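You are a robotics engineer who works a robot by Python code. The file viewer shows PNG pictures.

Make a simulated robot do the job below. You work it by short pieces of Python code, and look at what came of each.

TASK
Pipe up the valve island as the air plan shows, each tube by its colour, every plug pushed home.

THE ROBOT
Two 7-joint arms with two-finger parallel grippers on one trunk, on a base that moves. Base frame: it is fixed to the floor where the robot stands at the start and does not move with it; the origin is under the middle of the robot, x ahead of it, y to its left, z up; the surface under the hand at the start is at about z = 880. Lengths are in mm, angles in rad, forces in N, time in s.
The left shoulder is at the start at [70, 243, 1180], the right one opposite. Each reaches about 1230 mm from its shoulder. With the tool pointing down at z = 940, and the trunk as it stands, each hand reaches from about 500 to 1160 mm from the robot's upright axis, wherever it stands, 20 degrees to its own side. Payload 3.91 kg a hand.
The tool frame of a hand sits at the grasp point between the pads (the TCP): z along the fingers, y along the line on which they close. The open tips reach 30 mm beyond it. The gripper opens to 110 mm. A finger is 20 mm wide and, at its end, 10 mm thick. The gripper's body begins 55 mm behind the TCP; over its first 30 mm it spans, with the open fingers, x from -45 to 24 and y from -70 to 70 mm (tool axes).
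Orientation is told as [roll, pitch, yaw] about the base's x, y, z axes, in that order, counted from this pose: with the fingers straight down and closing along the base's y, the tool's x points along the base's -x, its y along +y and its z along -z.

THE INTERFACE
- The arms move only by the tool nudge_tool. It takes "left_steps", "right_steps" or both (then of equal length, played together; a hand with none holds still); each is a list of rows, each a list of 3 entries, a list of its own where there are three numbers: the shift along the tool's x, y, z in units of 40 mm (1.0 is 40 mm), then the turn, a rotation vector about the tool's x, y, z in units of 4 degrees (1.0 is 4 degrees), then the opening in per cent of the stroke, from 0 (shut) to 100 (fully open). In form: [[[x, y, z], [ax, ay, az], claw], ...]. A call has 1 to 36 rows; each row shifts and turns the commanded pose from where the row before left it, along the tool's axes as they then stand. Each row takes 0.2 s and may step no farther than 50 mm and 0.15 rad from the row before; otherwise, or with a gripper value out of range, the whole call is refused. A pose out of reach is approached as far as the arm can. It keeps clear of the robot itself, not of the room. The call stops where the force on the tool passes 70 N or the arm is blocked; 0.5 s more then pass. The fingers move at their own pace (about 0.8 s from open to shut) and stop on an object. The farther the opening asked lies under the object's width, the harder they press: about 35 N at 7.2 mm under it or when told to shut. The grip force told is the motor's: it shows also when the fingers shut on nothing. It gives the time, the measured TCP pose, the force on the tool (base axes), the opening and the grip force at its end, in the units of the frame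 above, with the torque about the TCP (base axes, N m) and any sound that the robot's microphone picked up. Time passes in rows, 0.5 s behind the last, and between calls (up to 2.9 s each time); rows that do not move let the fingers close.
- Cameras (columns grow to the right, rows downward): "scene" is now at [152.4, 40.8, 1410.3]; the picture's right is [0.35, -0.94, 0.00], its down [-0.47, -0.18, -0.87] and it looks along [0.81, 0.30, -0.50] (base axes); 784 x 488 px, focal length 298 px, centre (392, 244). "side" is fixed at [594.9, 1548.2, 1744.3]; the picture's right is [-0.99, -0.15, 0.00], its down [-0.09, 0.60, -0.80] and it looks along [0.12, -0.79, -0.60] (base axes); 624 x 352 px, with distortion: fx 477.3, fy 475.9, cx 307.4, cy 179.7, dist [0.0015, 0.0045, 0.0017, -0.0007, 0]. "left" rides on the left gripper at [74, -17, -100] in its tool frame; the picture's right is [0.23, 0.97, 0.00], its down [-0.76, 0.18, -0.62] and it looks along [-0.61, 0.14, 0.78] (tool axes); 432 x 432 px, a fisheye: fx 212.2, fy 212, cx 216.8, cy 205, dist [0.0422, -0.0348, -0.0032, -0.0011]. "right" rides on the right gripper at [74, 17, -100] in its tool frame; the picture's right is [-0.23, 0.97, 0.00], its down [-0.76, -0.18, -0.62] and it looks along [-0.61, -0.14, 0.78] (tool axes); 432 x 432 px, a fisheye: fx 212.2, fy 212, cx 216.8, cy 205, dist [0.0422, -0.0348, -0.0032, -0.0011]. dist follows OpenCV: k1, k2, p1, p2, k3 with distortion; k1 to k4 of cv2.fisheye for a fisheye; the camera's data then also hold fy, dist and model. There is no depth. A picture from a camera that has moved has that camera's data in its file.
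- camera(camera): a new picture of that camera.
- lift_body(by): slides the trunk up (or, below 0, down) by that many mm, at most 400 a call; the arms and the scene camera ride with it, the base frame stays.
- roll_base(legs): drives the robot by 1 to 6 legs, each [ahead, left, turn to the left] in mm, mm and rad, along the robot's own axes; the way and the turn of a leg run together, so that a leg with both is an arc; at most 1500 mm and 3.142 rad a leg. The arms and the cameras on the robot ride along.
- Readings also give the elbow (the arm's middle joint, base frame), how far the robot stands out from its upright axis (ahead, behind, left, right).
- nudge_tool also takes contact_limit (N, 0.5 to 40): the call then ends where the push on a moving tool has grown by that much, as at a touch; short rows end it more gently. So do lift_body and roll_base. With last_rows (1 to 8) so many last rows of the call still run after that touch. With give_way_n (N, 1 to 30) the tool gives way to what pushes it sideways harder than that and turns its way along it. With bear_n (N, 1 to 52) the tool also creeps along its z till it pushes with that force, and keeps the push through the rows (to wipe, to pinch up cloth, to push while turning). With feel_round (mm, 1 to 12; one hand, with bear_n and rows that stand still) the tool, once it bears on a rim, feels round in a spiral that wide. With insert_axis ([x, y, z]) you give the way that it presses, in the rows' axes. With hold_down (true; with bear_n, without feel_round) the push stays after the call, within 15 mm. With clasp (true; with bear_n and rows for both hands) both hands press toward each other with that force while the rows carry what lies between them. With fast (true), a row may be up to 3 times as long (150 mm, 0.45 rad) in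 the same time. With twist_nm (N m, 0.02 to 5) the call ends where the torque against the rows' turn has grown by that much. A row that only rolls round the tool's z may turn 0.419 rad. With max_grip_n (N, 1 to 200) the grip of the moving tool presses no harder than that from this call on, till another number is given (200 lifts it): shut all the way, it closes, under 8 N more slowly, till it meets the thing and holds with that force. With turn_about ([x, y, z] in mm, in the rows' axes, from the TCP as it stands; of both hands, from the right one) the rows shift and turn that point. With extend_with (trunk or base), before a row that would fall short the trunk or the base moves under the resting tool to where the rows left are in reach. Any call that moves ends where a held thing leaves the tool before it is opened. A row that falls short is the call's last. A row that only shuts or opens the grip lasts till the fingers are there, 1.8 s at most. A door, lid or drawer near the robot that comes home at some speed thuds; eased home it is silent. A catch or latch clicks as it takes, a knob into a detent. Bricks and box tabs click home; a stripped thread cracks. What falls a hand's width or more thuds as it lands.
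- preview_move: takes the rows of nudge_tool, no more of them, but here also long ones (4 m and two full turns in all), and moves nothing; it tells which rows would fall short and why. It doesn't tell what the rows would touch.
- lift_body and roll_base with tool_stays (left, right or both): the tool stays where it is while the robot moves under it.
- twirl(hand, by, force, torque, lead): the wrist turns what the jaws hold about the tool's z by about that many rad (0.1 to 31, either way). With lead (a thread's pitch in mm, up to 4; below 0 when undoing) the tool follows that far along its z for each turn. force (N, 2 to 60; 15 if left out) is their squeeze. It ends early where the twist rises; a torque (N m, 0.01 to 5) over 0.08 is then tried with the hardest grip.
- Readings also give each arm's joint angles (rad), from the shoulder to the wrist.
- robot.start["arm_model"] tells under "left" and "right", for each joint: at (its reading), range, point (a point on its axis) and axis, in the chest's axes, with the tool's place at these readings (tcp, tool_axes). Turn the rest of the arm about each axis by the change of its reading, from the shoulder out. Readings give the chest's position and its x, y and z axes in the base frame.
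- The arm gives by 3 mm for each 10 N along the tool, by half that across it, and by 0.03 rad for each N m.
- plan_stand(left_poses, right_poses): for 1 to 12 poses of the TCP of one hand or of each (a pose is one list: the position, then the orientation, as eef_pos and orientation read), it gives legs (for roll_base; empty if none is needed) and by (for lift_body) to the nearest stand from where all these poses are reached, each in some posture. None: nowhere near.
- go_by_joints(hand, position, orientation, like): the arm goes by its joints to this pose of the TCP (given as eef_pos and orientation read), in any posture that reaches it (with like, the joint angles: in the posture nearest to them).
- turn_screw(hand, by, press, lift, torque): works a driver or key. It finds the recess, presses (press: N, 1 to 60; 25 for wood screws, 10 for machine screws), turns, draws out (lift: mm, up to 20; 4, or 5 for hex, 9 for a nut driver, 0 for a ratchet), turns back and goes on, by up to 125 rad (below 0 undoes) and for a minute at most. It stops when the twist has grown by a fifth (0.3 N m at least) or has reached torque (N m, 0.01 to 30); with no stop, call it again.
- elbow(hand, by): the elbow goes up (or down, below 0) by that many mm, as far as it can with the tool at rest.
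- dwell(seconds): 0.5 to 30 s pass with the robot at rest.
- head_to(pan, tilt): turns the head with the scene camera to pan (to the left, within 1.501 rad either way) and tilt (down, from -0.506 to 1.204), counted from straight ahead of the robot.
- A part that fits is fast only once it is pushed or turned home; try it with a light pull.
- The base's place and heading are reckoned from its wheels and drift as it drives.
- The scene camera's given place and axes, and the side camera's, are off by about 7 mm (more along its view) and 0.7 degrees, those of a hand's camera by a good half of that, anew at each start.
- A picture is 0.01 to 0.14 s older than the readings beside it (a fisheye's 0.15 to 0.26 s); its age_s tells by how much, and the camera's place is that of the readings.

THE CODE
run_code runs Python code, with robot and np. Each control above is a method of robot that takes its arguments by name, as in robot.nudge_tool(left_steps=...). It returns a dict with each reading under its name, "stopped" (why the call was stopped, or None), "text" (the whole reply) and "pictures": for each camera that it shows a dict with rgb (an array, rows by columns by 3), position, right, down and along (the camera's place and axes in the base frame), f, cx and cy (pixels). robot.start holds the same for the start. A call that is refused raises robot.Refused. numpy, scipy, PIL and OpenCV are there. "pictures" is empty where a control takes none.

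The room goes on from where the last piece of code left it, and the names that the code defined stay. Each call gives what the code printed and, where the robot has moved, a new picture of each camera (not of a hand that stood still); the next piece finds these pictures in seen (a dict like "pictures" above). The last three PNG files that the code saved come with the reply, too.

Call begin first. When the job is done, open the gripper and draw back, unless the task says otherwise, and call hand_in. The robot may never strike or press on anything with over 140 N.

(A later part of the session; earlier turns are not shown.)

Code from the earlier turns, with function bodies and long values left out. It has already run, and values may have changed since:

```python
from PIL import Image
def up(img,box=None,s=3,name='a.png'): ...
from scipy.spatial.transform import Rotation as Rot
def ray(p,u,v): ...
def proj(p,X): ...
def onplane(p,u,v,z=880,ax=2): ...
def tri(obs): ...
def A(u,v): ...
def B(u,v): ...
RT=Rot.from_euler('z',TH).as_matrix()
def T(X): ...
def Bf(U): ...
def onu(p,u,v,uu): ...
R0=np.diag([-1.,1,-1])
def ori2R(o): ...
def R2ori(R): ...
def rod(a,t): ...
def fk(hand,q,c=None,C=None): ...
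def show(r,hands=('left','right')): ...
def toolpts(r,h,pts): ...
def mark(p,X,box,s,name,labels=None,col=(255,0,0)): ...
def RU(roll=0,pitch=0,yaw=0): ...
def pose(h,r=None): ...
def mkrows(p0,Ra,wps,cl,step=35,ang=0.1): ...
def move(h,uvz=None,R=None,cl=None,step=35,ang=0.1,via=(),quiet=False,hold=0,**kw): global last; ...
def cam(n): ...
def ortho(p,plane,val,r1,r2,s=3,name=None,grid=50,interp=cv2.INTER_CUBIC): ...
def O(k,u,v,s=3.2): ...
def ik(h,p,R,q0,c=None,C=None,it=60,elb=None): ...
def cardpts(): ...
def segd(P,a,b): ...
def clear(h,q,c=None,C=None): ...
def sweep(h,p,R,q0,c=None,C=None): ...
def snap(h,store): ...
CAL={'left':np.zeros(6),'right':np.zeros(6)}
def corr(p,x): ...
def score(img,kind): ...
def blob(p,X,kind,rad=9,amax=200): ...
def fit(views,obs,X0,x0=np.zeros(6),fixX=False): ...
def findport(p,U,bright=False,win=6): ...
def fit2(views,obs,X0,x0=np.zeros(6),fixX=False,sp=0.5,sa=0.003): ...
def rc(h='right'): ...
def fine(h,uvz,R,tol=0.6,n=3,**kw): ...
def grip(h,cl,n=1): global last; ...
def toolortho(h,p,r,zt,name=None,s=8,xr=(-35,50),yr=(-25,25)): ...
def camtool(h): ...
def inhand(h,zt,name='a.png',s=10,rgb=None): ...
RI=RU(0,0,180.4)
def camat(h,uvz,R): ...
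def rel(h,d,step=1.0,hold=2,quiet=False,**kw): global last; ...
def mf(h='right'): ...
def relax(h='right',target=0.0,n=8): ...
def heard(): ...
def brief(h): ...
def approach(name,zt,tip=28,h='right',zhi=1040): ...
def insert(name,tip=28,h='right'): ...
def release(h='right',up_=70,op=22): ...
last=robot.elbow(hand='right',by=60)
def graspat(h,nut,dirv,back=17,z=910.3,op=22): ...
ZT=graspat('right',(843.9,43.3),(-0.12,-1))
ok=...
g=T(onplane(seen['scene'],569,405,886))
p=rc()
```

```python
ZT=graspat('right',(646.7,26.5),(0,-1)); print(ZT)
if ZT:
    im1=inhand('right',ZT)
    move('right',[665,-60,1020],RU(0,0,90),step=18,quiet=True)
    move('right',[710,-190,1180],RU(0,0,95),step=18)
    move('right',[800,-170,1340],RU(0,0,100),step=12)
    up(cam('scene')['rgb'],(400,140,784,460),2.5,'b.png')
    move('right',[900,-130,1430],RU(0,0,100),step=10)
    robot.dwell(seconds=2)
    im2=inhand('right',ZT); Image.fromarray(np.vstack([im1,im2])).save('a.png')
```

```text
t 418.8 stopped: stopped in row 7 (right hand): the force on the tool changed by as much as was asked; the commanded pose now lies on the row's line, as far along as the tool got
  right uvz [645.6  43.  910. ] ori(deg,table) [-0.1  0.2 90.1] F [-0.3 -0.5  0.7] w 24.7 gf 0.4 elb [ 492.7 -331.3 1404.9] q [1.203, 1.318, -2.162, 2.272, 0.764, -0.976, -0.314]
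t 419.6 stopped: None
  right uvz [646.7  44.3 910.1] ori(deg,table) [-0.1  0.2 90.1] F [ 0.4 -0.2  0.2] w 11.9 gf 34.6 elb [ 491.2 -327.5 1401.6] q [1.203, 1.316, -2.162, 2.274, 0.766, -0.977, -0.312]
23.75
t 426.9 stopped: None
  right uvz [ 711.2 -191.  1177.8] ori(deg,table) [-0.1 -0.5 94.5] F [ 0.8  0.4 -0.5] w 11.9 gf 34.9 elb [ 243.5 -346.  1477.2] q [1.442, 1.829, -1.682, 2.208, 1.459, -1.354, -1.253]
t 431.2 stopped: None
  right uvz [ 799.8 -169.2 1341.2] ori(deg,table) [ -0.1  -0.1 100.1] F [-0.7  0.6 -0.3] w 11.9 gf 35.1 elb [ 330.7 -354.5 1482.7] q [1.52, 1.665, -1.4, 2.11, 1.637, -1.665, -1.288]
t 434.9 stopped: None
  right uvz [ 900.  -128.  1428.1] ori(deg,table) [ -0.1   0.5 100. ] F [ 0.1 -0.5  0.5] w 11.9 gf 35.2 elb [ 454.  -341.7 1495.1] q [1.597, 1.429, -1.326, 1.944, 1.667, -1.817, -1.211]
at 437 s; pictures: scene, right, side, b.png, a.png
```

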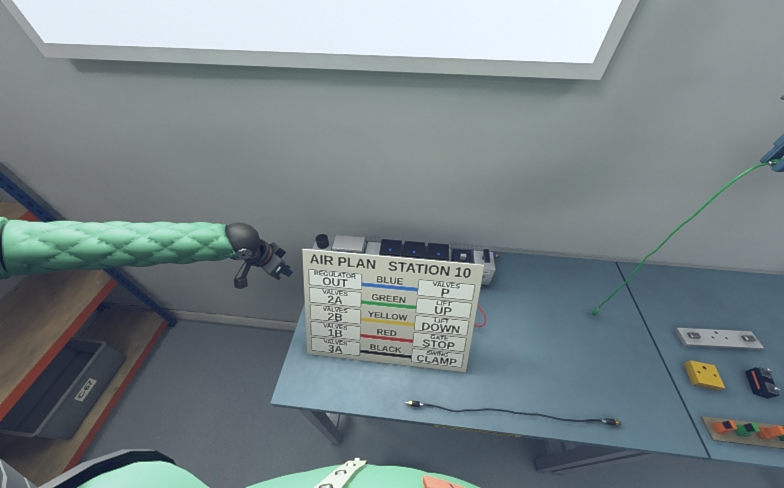

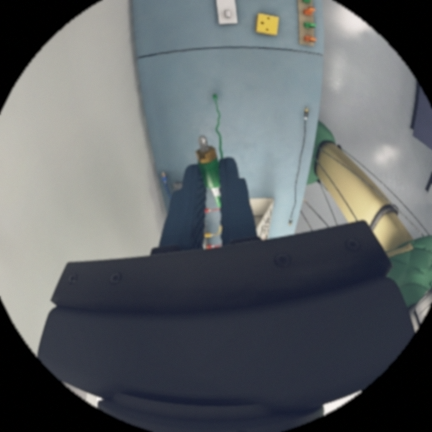

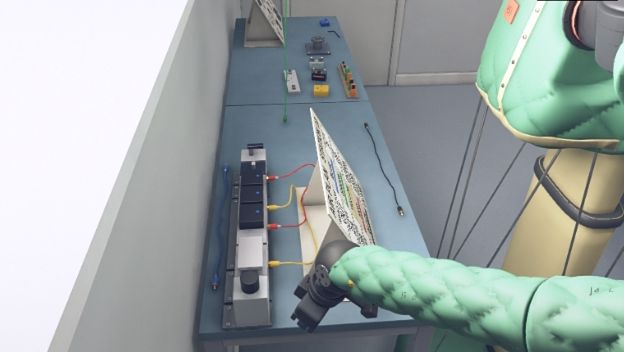

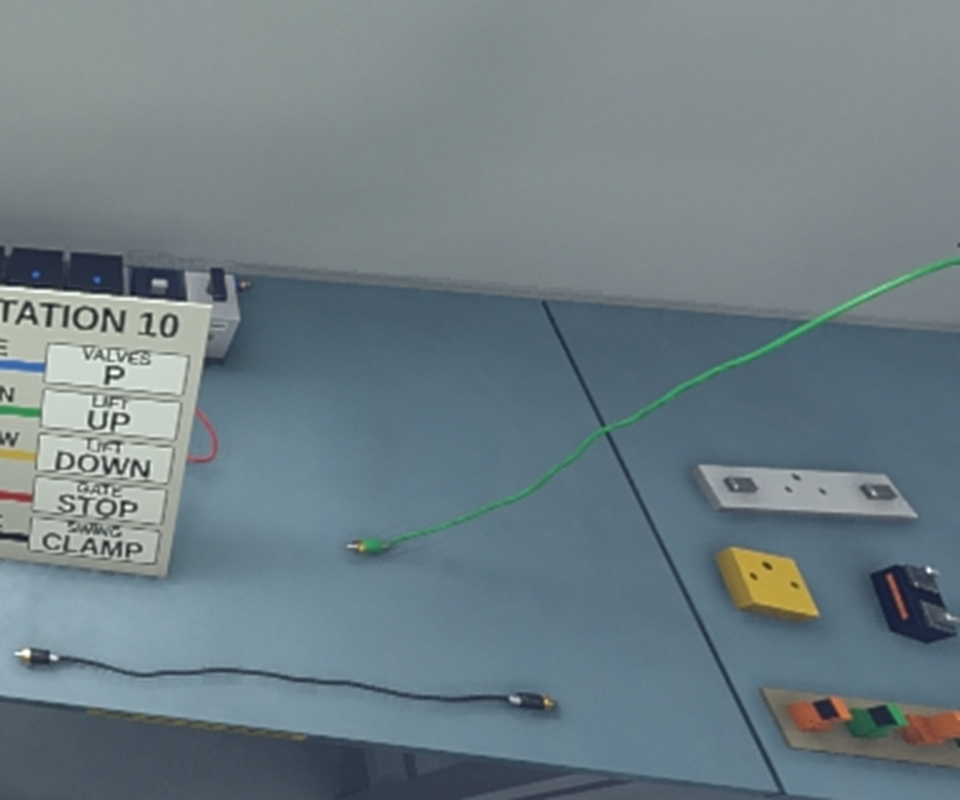

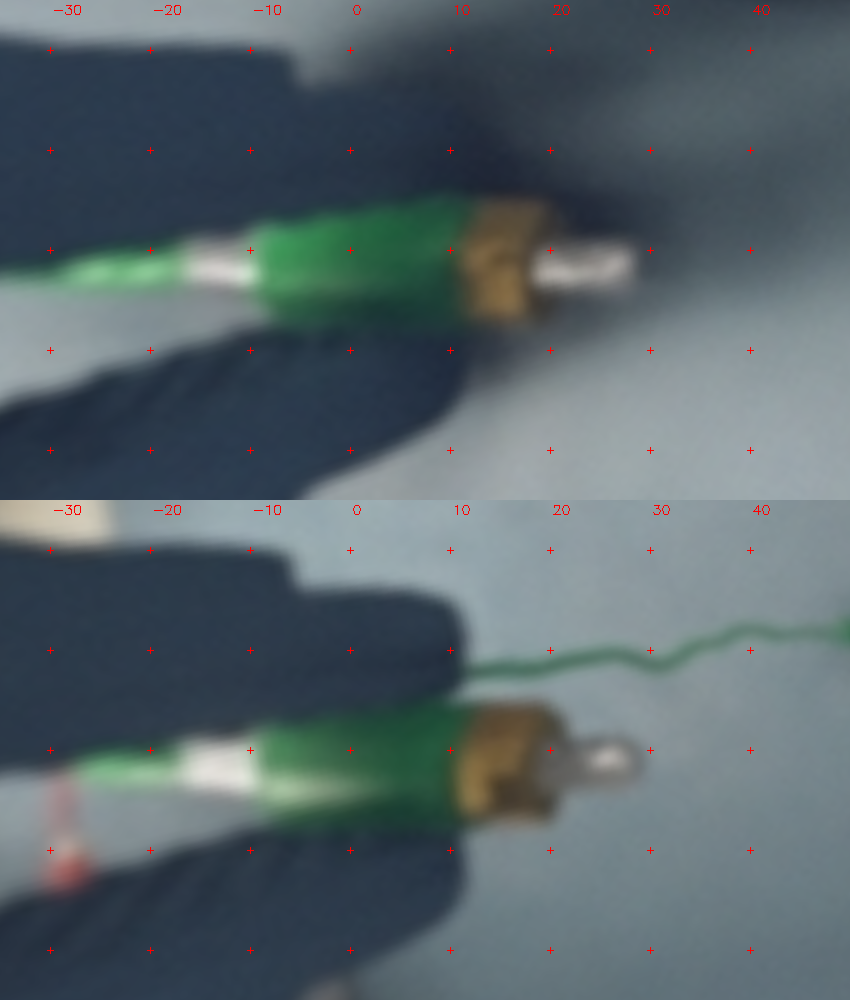

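```python
move('right',[905,60,1320],RU(0,0,140),step=20,quiet=True)
move('right',[925,270,1130],RI,step=22,quiet=True); print(clear('right',last['right_joint angles']))
last=robot.elbow(hand='right',by=80); show(last,('right',))
move('right',[928,400,1050],RI,step=22,quiet=True); print(clear('right',last['right_joint angles']))
inhand('right',ZT,'b.png')
ok=approach('2A',ZT+0.3,tip=29)
if ok: ok=insert('2A',tip=29)
if ok: release(op=20)
```

```text
(np.float64(144.89273091626765), array([ 727.3, -186.3, 1377.4]))
t 446.6 stopped: None
  right uvz [ 926.4  271.8 1129.1] ori(deg,table) [  0.1   0.2 179.9] F [-0.5  0.1 -0.2] w 11.9 gf 34.9 elb [ 731.1 -181.9 1449.4] q [1.504, 0.824, -1.815, 2.054, 1.379, -1.33, -1.873]
(np.float64(80.60947098686248), array([ 818.4,  -66.2, 1392.3]))
clear (np.float64(74.86079626813682), array([ 840.1,  -16.1, 1379. ]))
t 454.3 stopped: None
  right uvz [926.8 455.9 949.9] ori(deg,table) [   0.1   -0.1 -179.6] F [-0.2  0.   0.7] w 11.9 gf 34.7 elb [ 826.    -2.7 1334.1] q [1.297, 0.431, -1.885, 1.765, 1.215, -1.211, -1.703]
clear (np.float64(33.92350836727552), array([ 834.9,    1.9, 1331.1]))
t 455.5 stopped: None
  right uvz [931.3 455.2 953.6] ori(deg,table) [  -0.3    0.3 -179.5] F [-0.9 -0.2  0.5] w 11.9 gf 34.8 elb [ 825.    -7.6 1334. ] q [1.297, 0.435, -1.881, 1.761, 1.213, -1.204, -1.709]
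  uvz [936.6 455.3 952.4] F [ 0.2  0.7 -0.9] w 11.9 STOP 
  uvz [936.5 455.1 952.5] F [-1.7  0.2  0.8] w 11.9  
  uvz [938.3 454.4 952.4] F [-3.1  2.4 -1.3] w 11.9  
  uvz [938.4 454.5 952.4] F [-3.8  1.4 -0.8] w 11.9  
  uvz [939.8 455.6 953.3] F [-6.2 -0.7  4.5] w 11.9  
  uvz [939.8 455.7 953.4] F [-5.9 -1.   2.2] w 11.9  
  uvz [941.9 455.2 952.4] F [-8.8 -1.2 -0. ] w 11.9  
  uvz [942.1 455.2 952.4] F [-9.6 -1.3  0.2] w 11.9  
  uvz [943.2 455.  952.5] F [-9.1  0.9  1.7] w 11.9  
  uvz [943.6 455.  952.6] F [-9.   1.8 -0.3] w 11.9  
  uvz [946.9 454.8 952.6] F [-9.  -1.9 -0.1] w 11.9  HEARD snap
  uvz [947.1 454.8 952.7] F [-15.2  -2.9   1. ] w 11.9  
  uvz [947.2 454.7 952.7] F [-15.5  -1.1  -2. ] w 11.9  
  uvz [947.3 454.6 952.8] F [-21.1   0.8   1.4] w 11.9  
snapped True depth 10.104441634724822
  uvz [947.1 454.6 952.5] F [-7.2  1.9 -3. ] w 11.9  
  uvz [947.  454.6 952.4] F [-1.8  3.3 -1.8] w 11.9  
  uvz [946.9 454.6 952.3] F [ 1.6  2.1 -1.9] w 11.9  
  uvz [946.8 454.8 952.2] F [ 2.1 -1.4  1.1] w 11.9  
  uvz [946.9 454.7 952.4] F [-1.  -0.1 -1.3] w 11.9  
pull
  uvz [946.8 454.6 952.2] F [ 4.3  1.2 -0. ] w 11.9  
back
  uvz [946.8 454.6 952.2] F [2.3 1.  0.2] w 11.9  
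  uvz [946.8 454.7 952.3] F [-0.8  0.5  1.1] w 11.9  
t 485.0 stopped: None
  right uvz [946.3 455.5 951.5] ori(deg,table) [  -0.2    0.3 -179.3] F [0.  0.  0.5] w 21.7 gf 0.1 elb [ 825.2   -3.4 1335.6] q [1.295, 0.428, -1.871, 1.728, 1.227, -1.206, -1.74]
t 488.2 stopped: None
  right uvz [ 943.3  456.1 1023.3] ori(deg,table) [  -0.1   -0.2 -179.7] F [-0.3 -0.3  0.7] w 21.7 gf 0.1 elb [ 830.5  -16.  1371. ] q [1.368, 0.454, -1.833, 1.806, 1.295, -1.272, -1.719]
at 488 s; pictures: scene, right, side, b.png
```

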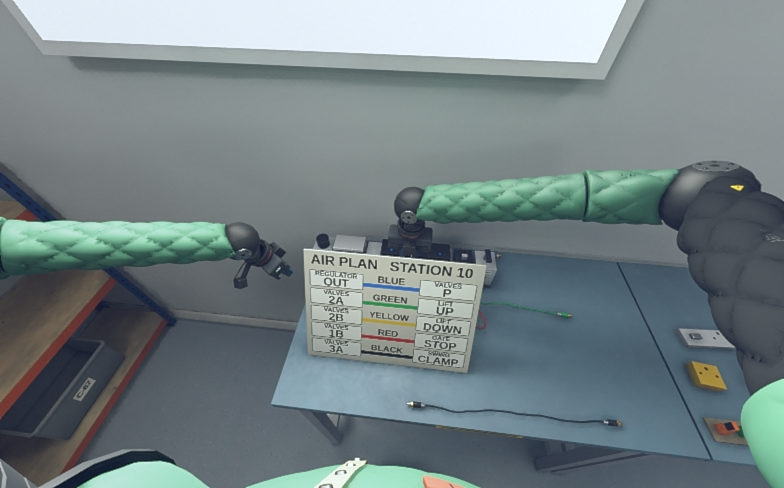

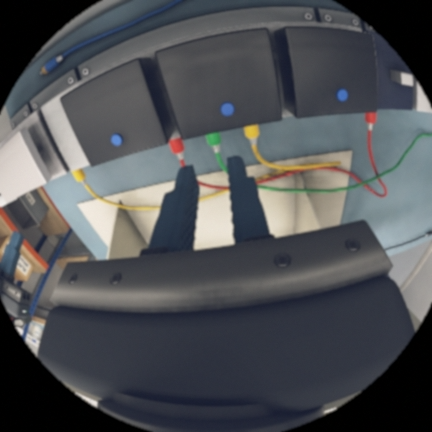

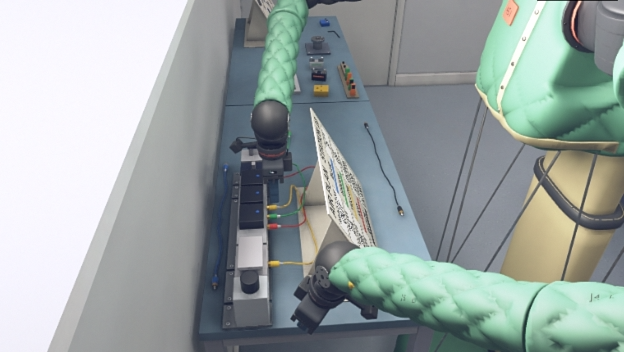

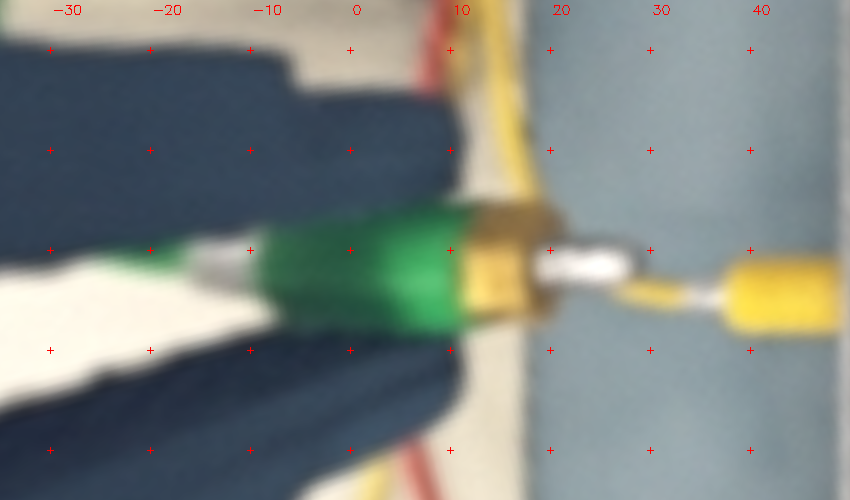

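```python
g=T(onplane(seen['scene'],564,315,886))+[8,10,0]; print(g)
move('right',[945,440,1100],RI,quiet=True)
last=robot.elbow(hand='right',by=80)
move('right',[930,200,1100],RU(0,0,110),cl=40,ang=0.14,quiet=True)
move('right',[g[0],g[1],955],RU(0,0,85))
def hoverpic(g,name='a.png'):
    p=rc(); ortho(p,'z',886.3,(round(g[1],-1)-60,round(g[1],-1)+60),(round(g[0],-1)-40,round(g[0],-1)+40),8,name,grid=10)
hoverpic(g)
```

```text
[886.8  -5.3 886. ]
t 495.5 stopped: None
  right uvz [885.3  -4.5 957.9] ori(deg,table) [ 0.2  0.5 84.9] F [-0.1  1.  -1. ] w 43.6 gf 0.0 elb [ 586.9 -291.3 1441.3] q [1.456, 1.154, -2.117, 1.909, 1.264, -0.984, -0.607]
at 496 s; pictures: scene, right, side, a.png
```

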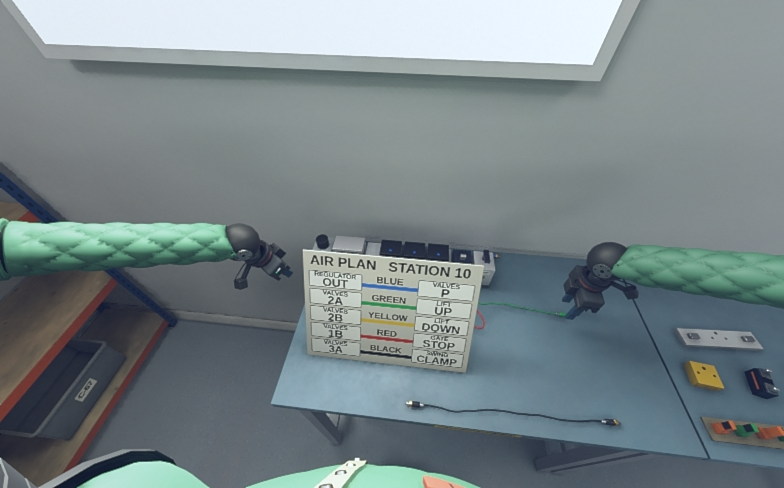

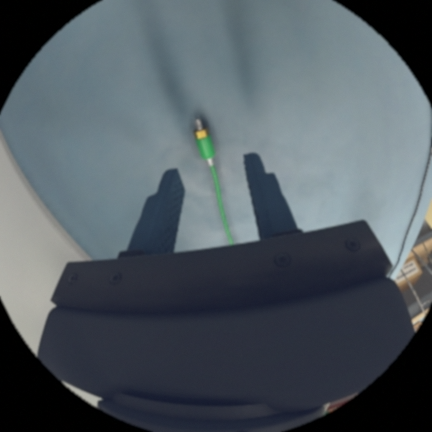

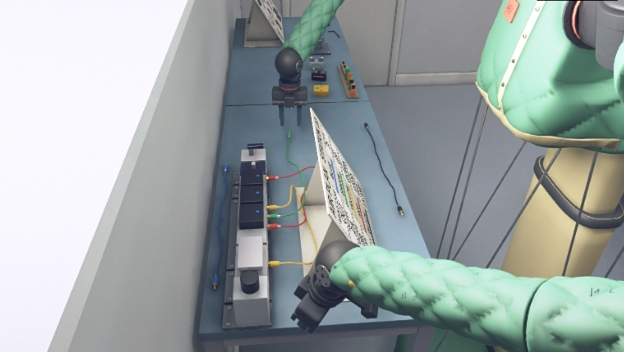

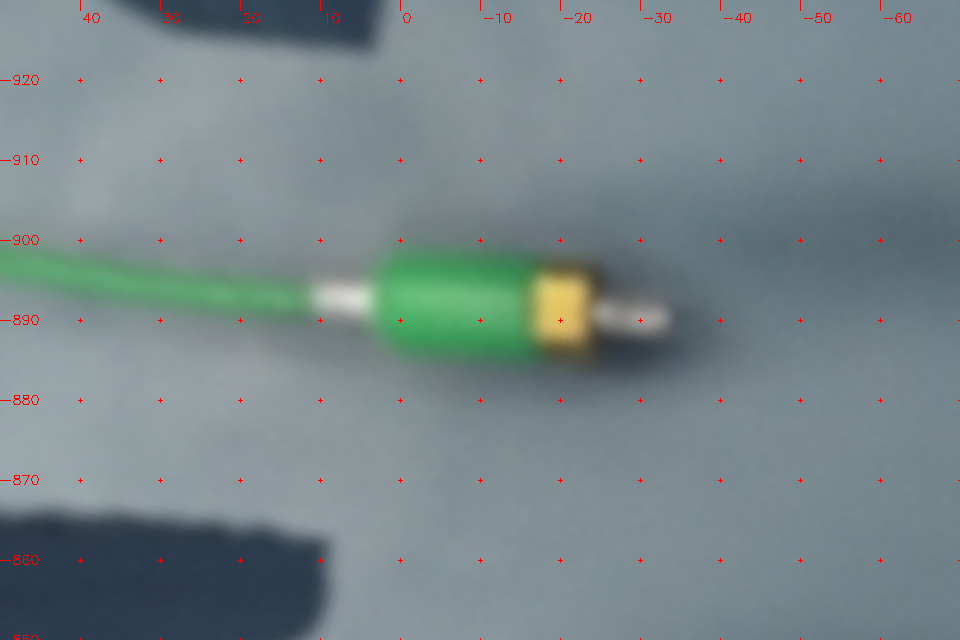

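```python
move('left',[885,880,1000],RU(0,-20,-35),quiet=True)
ZT=graspat('right',(891,-23.5),(-0.05,-1)); print(ZT)
if ZT:
    im1=inhand('right',ZT)
    move('right',[905,40,1020],RU(0,0,100),step=15,quiet=True)
    move('right',[930,200,1100],RU(0,0,160),step=20,quiet=True)
    move('right',[935,380,1130],RI,step=20,quiet=True)
    move('right',[935,662,1080],RI,step=10,contact_limit=4); print(clear('right',last['right_joint angles']))
    im2=inhand('right',ZT); Image.fromarray(np.vstack([im1,im2])).save('a.png')
```

```text
t 501.2 stopped: None
  right uvz [891.8  -5.3 909.1] ori(deg,table) [-0.  -0.1 87.4] F [-1.  -0.1 11.8] w 24.6 gf 0.1 elb [ 611.4 -279.1 1424.7] q [1.429, 1.1, -2.166, 1.836, 1.26, -0.895, -0.649]
t 502.2 stopped: None
  right uvz [892.   -5.1 909.1] ori(deg,table) [ 0.   0.1 87. ] F [-0.3 -0.3  2.4] w 11.8 gf 35.4 elb [ 607.9 -278.2 1423.5] q [1.428, 1.1, -2.166, 1.836, 1.26, -0.897, -0.642]
22.799999999999955
t 522.4 stopped: None
  right uvz [ 932.4  661.6 1080.7] ori(deg,table) [   0.1   -0.3 -179.6] F [-0.  -0.9  0.4] w 11.9 gf 34.2 elb [ 880.8  191.7 1462.7] q [1.571, 0.065, -1.946, 1.614, 1.55, -1.192, -1.587]
(np.float64(107.80145101019693), array([ 891.7,  199.1, 1457.4]))
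at 522 s; pictures: scene, right, left, side, a.png
```

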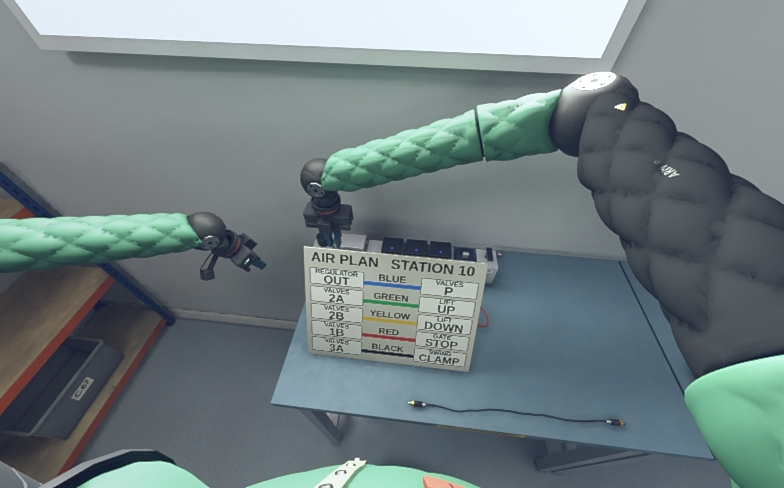

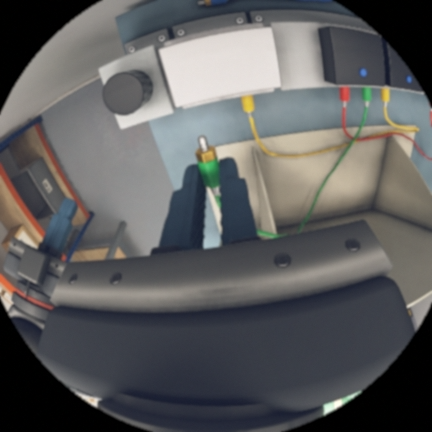

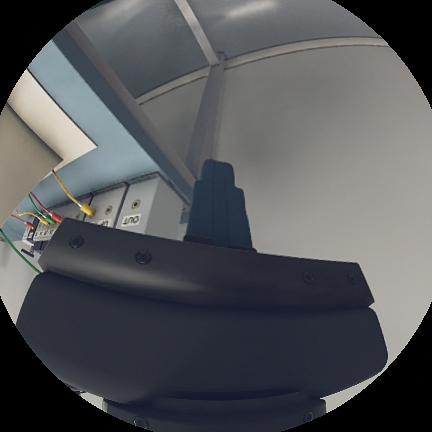

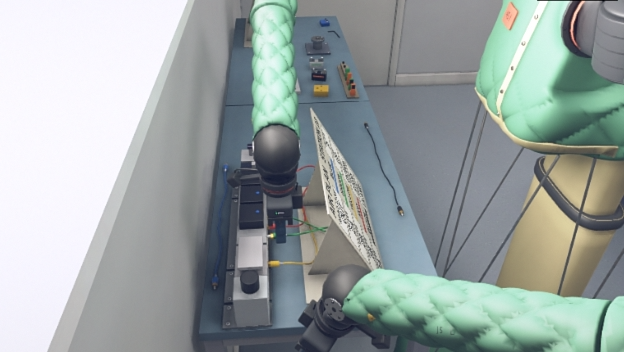

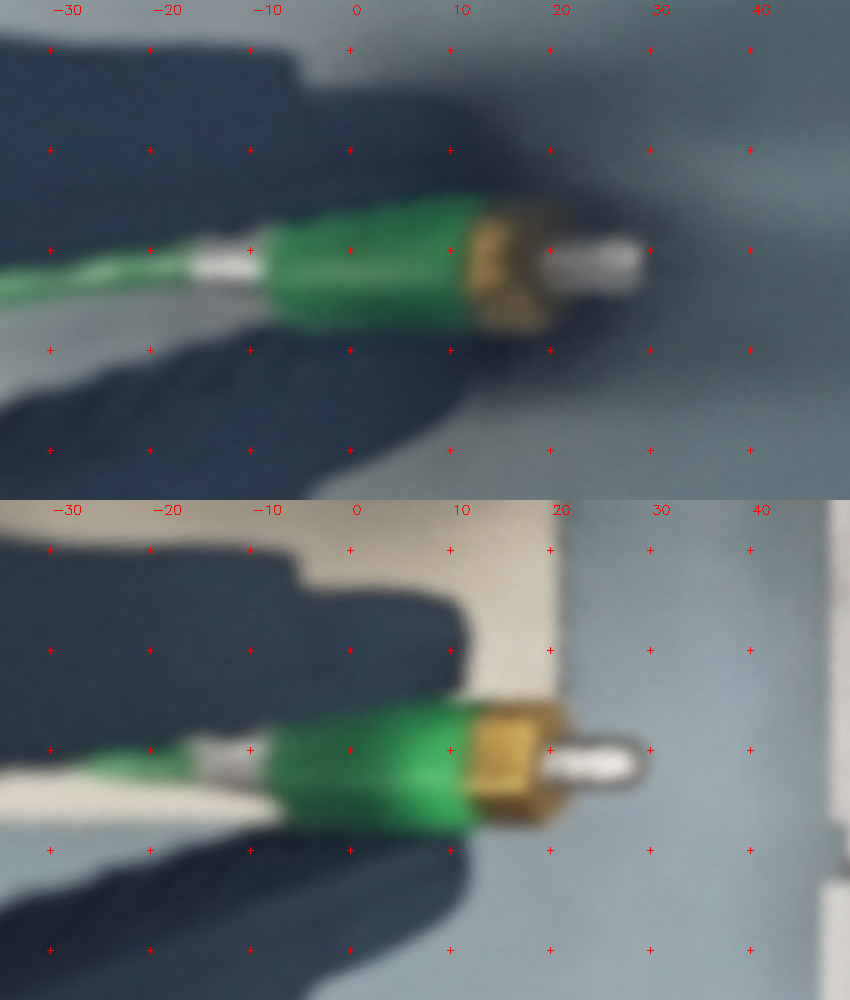

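```python
ZT=23.5
ok=approach('UP',ZT,tip=29.3)
if ok: ok=insert('UP',tip=29.3)
if ok: release()
pl=rc('left'); up(pl['rgb'],(0,140,160,260),7,'a.png')
```

```text
clear (np.float64(72.26942453259734), array([ 890.2,  206. , 1431.5]))
t 527.2 stopped: None
  right uvz [926.7 660.7 954.7] ori(deg,table) [   0.2   -0.1 -179.5] F [ 0.9  0.2 -0.2] w 11.9 gf 34.9 elb [ 870.7  215.2 1387.8] q [1.421, 0.017, -2.04, 1.492, 1.433, -1.089, -1.595]
clear (np.float64(40.213910216015165), array([ 882.6,  223.7, 1382.4]))
t 528.3 stopped: None
  right uvz [929.3 661.2 952.3] ori(deg,table) [  -0.2    0.3 -179.5] F [ 0.1 -0.3 -0.3] w 11.9 gf 34.8 elb [ 871.1  217.  1382.7] q [1.417, 0.019, -2.039, 1.489, 1.422, -1.082, -1.595]
  uvz [933.7 661.7 951.9] F [-0.6  0.8 -1.4] w 11.9 STOP 
  uvz [934.9 661.4 952. ] F [-1.1 -2.  -0.8] w 11.9  
  uvz [935.7 661.3 951.2] F [-2.9 -1.2 -0.7] w 11.9  
  uvz [936.3 662.4 952.4] F [-4.5 -1.9 -0.6] w 11.9  
  uvz [938.  660.  950.7] F [-5.8 -0.   1.9] w 11.9  
  uvz [938.6 660.5 951.6] F [-7.7  0.1 -0.3] w 11.9  
  uvz [939.1 660.4 951.9] F [-10.9  -0.4   0.4] w 11.9  
  uvz [941.9 660.9 951.1] F [-8.3 -0.6 -0. ] w 11.9  HEARD snap
  uvz [942.4 661.1 951.2] F [-8.6 -2.6  0.6] w 11.9  
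  uvz [942.5 661.  951.2] F [-9.5 -1.   0.3] w 11.9  
  uvz [942.5 661.  951.3] F [-12.2  -1.1   0.5] w 11.9  
  uvz [942.7 661.  951.4] F [-16.8   0.9  -1.7] w 11.9  
  uvz [942.7 661.  951.4] F [-16.9   0.4   0.8] w 11.9  
  uvz [942.8 661.1 951.5] F [-21.7  -1.5  -1.1] w 11.9  
snapped True depth 7.4062772488484825
  uvz [942.6 661.  951.3] F [-12.3   0.7  -0.2] w 11.9  
  uvz [942.4 660.9 951.1] F [-0.6  2.6 -1.3] w 11.9  
  uvz [942.4 661.  951. ] F [-0.8  0.7 -1.2] w 11.9  
pull
  uvz [942.3 660.9 950.9] F [ 7.4  2.4 -2.2] w 11.9  
  uvz [942.3 660.9 950.9] F [4.5 1.7 0.7] w 11.9  
back
  uvz [942.3 661.  951. ] F [ 2.4  1.3 -0.9] w 11.9  
  uvz [942.4 661.  951.1] F [-3.2 -0.7  2. ] w 11.9  
  uvz [942.3 661.1 951. ] F [-1.7 -0.5  1.9] w 11.9  
  uvz [942.4 661.  951. ] F [-1.2  0.5 -0.6] w 11.9  
t 559.6 stopped: None
  right uvz [942.4 662.  951.7] ori(deg,table) [  -0.3    0.2 -179.5] F [0.3 0.3 0.8] w 24.5 gf 0.1 elb [ 869.2  212.9 1380. ] q [1.405, 0.021, -2.023, 1.457, 1.429, -1.093, -1.63]
t 562.9 stopped: None
  right uvz [ 940.2  662.  1021.3] ori(deg,table) [  -0.3    0.2 -179.5] F [ 0.5 -0.2 -0.2] w 24.5 gf 0.0 elb [ 878.8  202.9 1426.4] q [1.484, 0.047, -1.984, 1.539, 1.477, -1.141, -1.609]
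at 563 s; pictures: scene, right, side, a.png
```

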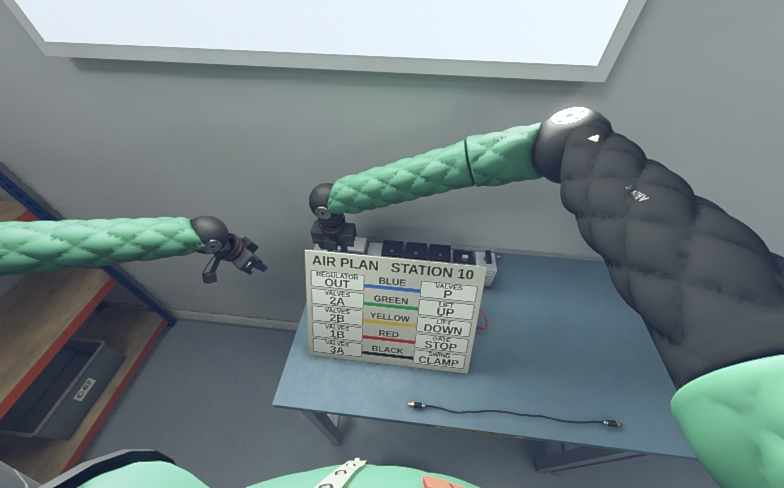

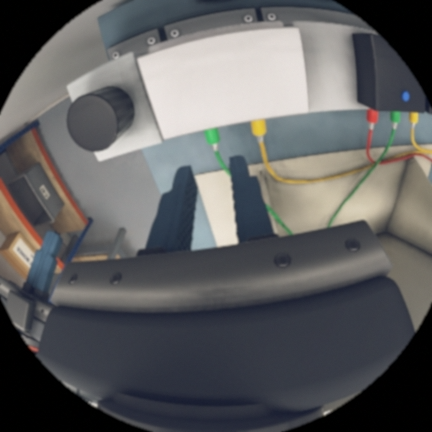

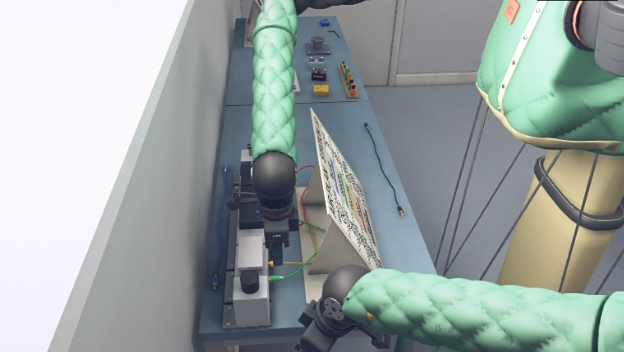

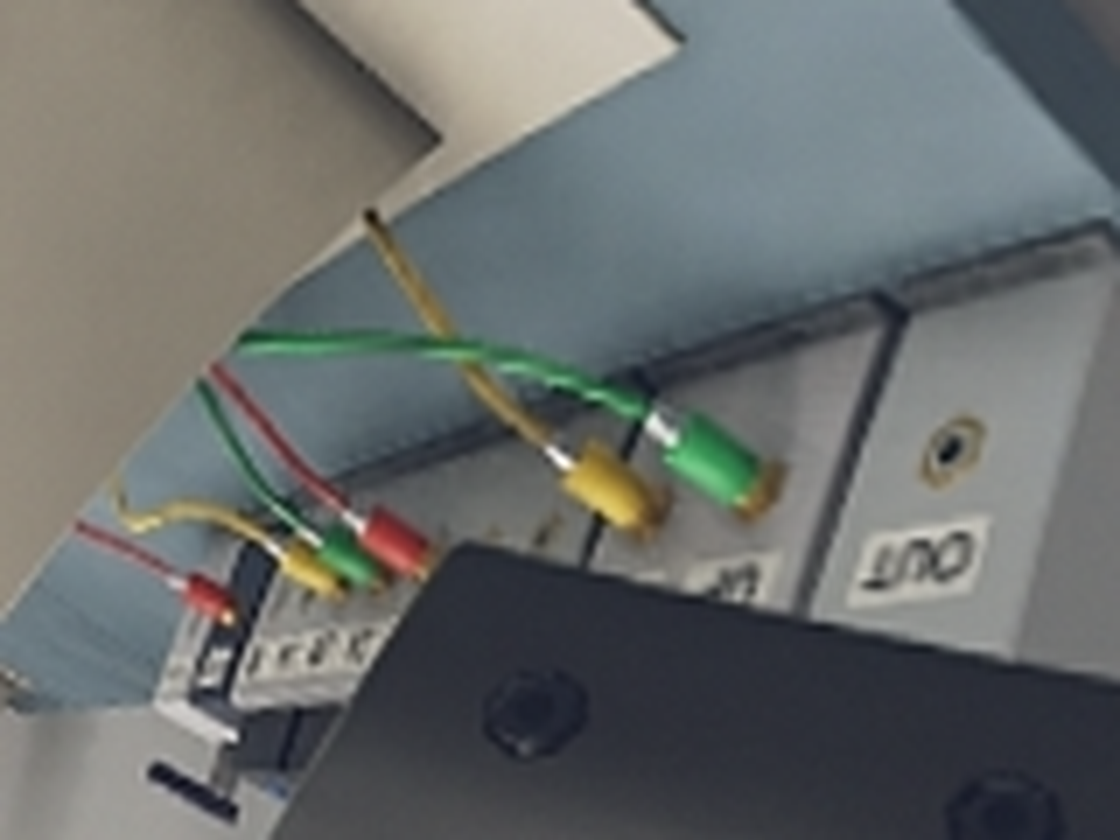

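```python
move('right',[945,640,1110],RI,quiet=True)
move('right',[950,300,1120],RU(0,0,120),cl=30,ang=0.14,quiet=True)
move('right',[1025,130,1050],RU(0,0,90))
pa=rc(); a=ortho(pa,'z',886.3,(100,240),(1030,1150),6,grid=10)
move('right',[1025,90,965],RU(0,0,90),step=15,contact_limit=5)
pb=rc(); b=ortho(pb,'z',886.3,(100,240),(1030,1150),6,grid=10)
Image.fromarray(np.hstack([a,b])).save('a.png'); up(pb['rgb'],(0,0,300,280),3.5,'b.png')
```

```text
t 568.4 stopped: None
  right uvz [1024.9  127.5 1049.2] ori(deg,table) [ 0.1  0.2 90.1] F [-0.1  0.4  0.2] w 32.7 gf 0.1 elb [ 717.1 -202.8 1474.3] q [1.578, 0.869, -2.054, 1.758, 1.473, -1.098, -0.653]
t 572.5 stopped: None
  right uvz [1025.5   90.9  966.5] ori(deg,table) [-0.2 -0.2 90.2] F [ 0.3 -0.3  0.3] w 32.7 gf 0.1 elb [ 714.3 -201.7 1439.1] q [1.492, 0.866, -2.094, 1.663, 1.44, -0.984, -0.714]
at 573 s; pictures: scene, right, side, a.png, b.png
```

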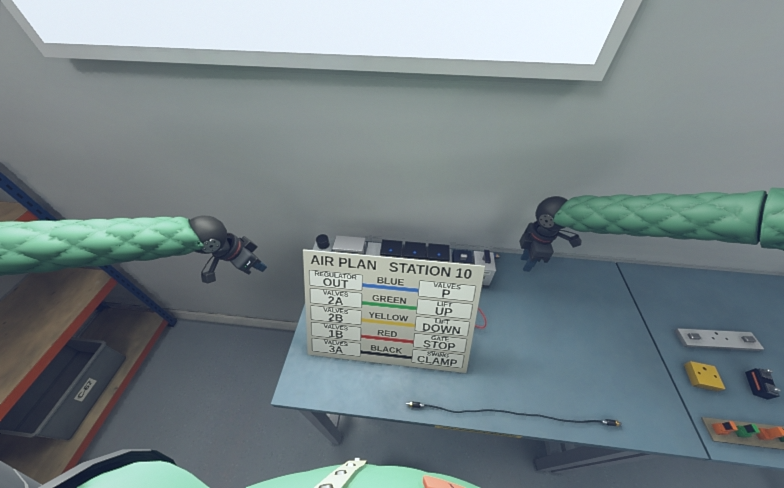

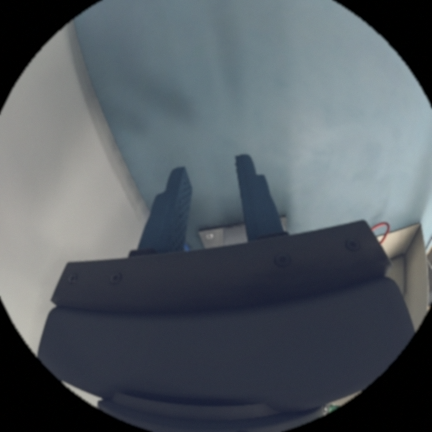

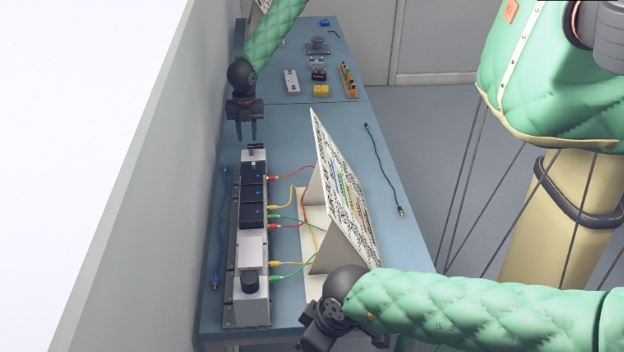

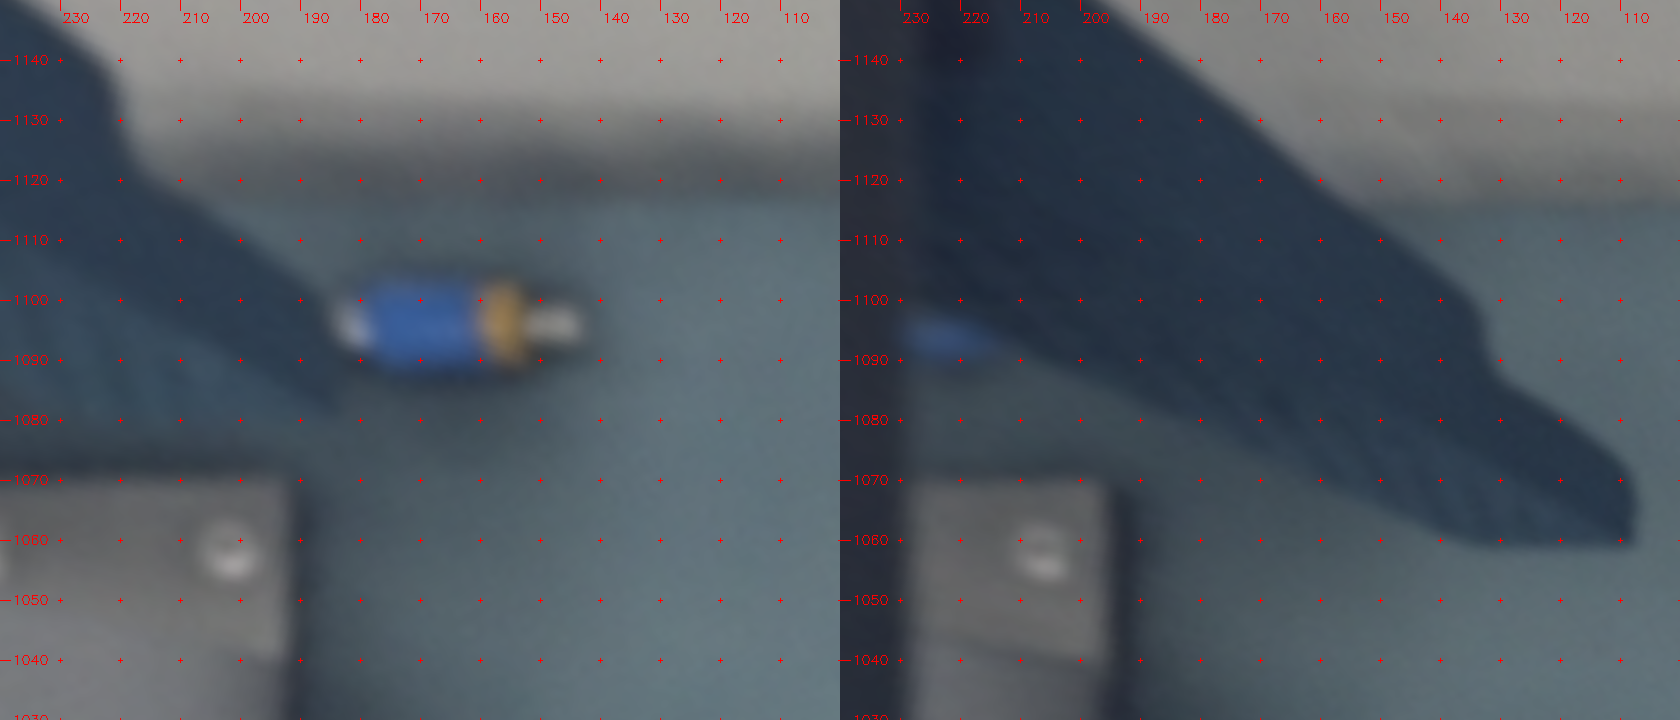

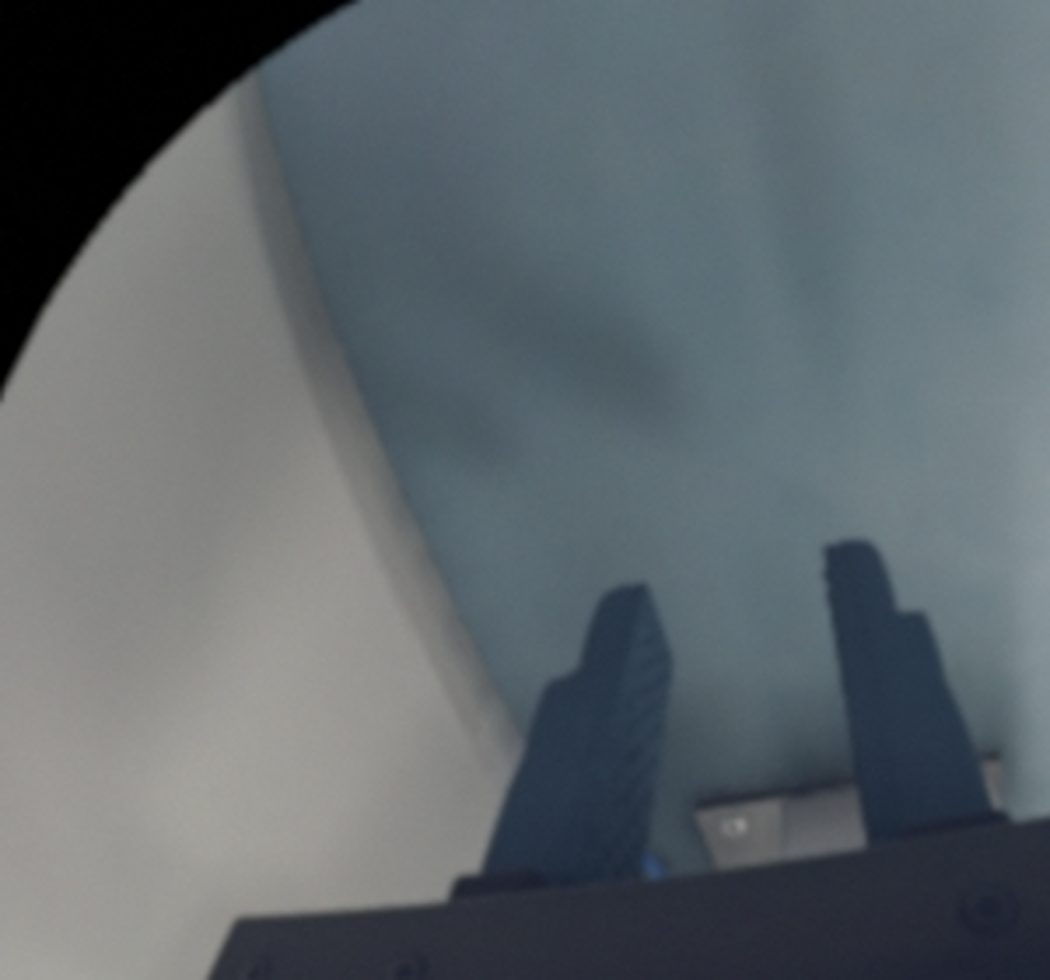

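```python
move('right',[980,40,1000],RU(0,0,90),cl=0,quiet=True)
RW=RU(0,-40,0)
move('right',[1020,40,990],RW,ang=0.12)
move('right',[1075,40,990],RW,step=10,contact_limit=4)
move('right',[1150,40,990],RW,step=2.2,contact_limit=2.5)
pts=T(toolpts(last,'right',[[-10,0,30],[10,0,30]])); print(pts)
WALL=pts[:,0].max(); print(WALL)
move('right',[1020,40,990],RW,step=15)
```

```text
t 577.9 stopped: None
  right uvz [1018.7   40.1  989.8] ori(deg,table) [  0.1 -40.5   0. ] F [ 0.1  0.2 -0.5] w 0.0 gf 27.6 elb [ 575.9 -282.9 1367.3] q [1.11, 1.126, -1.705, 1.897, 0.391, -0.794, 1.354]
t 580.6 stopped: None
  right uvz [1075.9   40.5  989.9] ori(deg,table) [ -0.2 -39.9   0.1] F [ 0.5 -0.3  0.6] w 0.0 gf 27.8 elb [ 612.9 -261.5 1363.8] q [1.159, 1.056, -1.71, 1.778, 0.49, -0.763, 1.278]
t 584.9 stopped: stopped in row 19 (right hand): the force on the tool changed by as much as was asked; the commanded pose now lies on the row's line, as far along as the tool got
  right uvz [1112.4   40.5  989.8] ori(deg,table) [ -0.1 -39.8   0.1] F [-1.9  0.1 -0.3] w 0.0 gf 27.1 elb [ 636.7 -248.  1362.8] q [1.185, 1.009, -1.717, 1.693, 0.548, -0.735, 1.232]
[[1139.3   40.5  973.2]
 [1123.9   40.5  960.4]]
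1139.3050189375256
t 586.7 stopped: None
  right uvz [1021.5   40.4  992.1] ori(deg,table) [ -0.1 -40.    0.2] F [0.7 0.4 0.1] w 0.0 gf 27.9 elb [ 582.3 -285.4 1367.3] q [1.112, 1.124, -1.698, 1.894, 0.412, -0.799, 1.335]
at 587 s; pictures: scene, right, side
```

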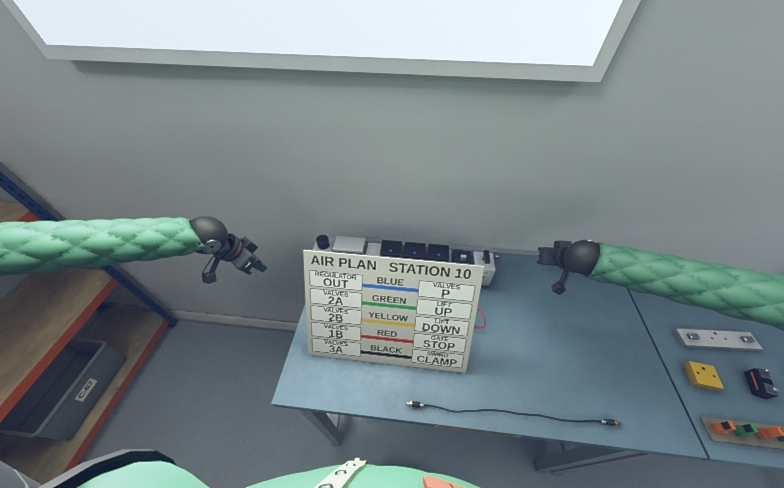

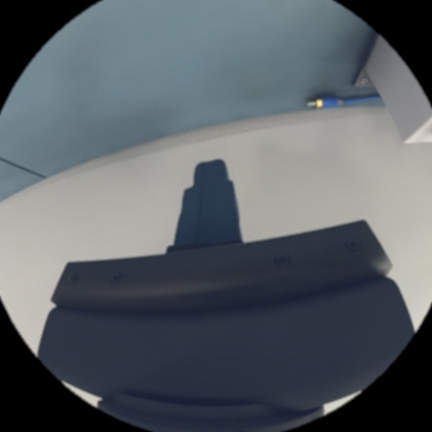

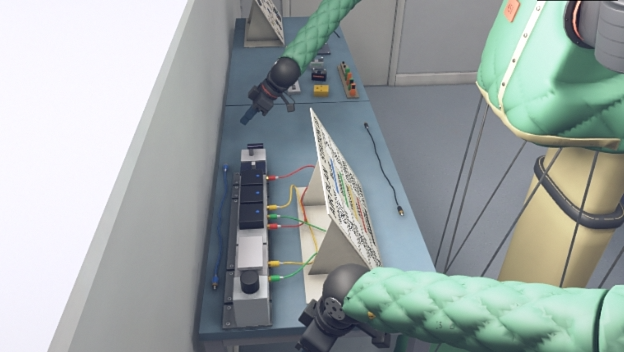

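```python
def RUt(tilt,yaw): return RT@Rot.from_euler('y',-np.radians(tilt)).as_matrix()@Rot.from_euler('z',np.radians(yaw)).as_matrix()@R0
RB=RUt(13,90)
move('right',[990,60,1000],RU(0,-10,45),cl=20,ang=0.12,quiet=True)
move('right',[1020,100,960],RB,ang=0.12)
move('right',[1070,110,945],RB,step=8,contact_limit=3)
if not last['stopped']: move('right',[1086,161,932],RB,step=4,contact_limit=3)
r=robot.camera(camera='right'); p=corr(r['pictures']['right'],CAL['right'])
ortho(p,'z',886.3,(110,230),(1060,1140),8,'a.png',grid=10)
print(T(toolpts(last,'right',[[0,11,30],[0,-11,30],[0,21,30],[0,-57,-66],[-26,57,-66]])))
```

```text
t 590.7 stopped: None
  right uvz [1019.5   97.9  958.4] ori(deg,table) [-12.7   0.3  89.7] F [-0.1  0.5  0.5] w 21.9 gf 0.2 elb [ 694.2 -215.1 1422.6] q [1.457, 0.913, -2.08, 1.765, 1.119, -0.885, -0.482]
t 593.3 stopped: None
  right uvz [1068.1  110.9  946.5] ori(deg,table) [-13.3  -0.3  90.1] F [ 0.4 -0.8 -0.2] w 21.9 gf 0.1 elb [ 720.1 -192.9 1414.2] q [1.428, 0.838, -2.047, 1.639, 1.173, -0.855, -0.55]
t 597.0 stopped: None
  right uvz [1087.9  161.3  931.8] ori(deg,table) [-12.9   0.3  90.2] F [-0.2 -0.1 -0.3] w 21.9 gf 0.0 elb [ 754.7 -150.7 1401. ] q [1.403, 0.74, -2.037, 1.578, 1.175, -0.874, -0.508]
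[[1083.9  161.1  900.1]
 [1105.3  161.2  905. ]
 [1074.1  161.1  897.9]
 [1128.7  161.9 1008.9]
 [1017.6  187.4  983.3]]
at 597 s; pictures: scene, right, side, a.png
```

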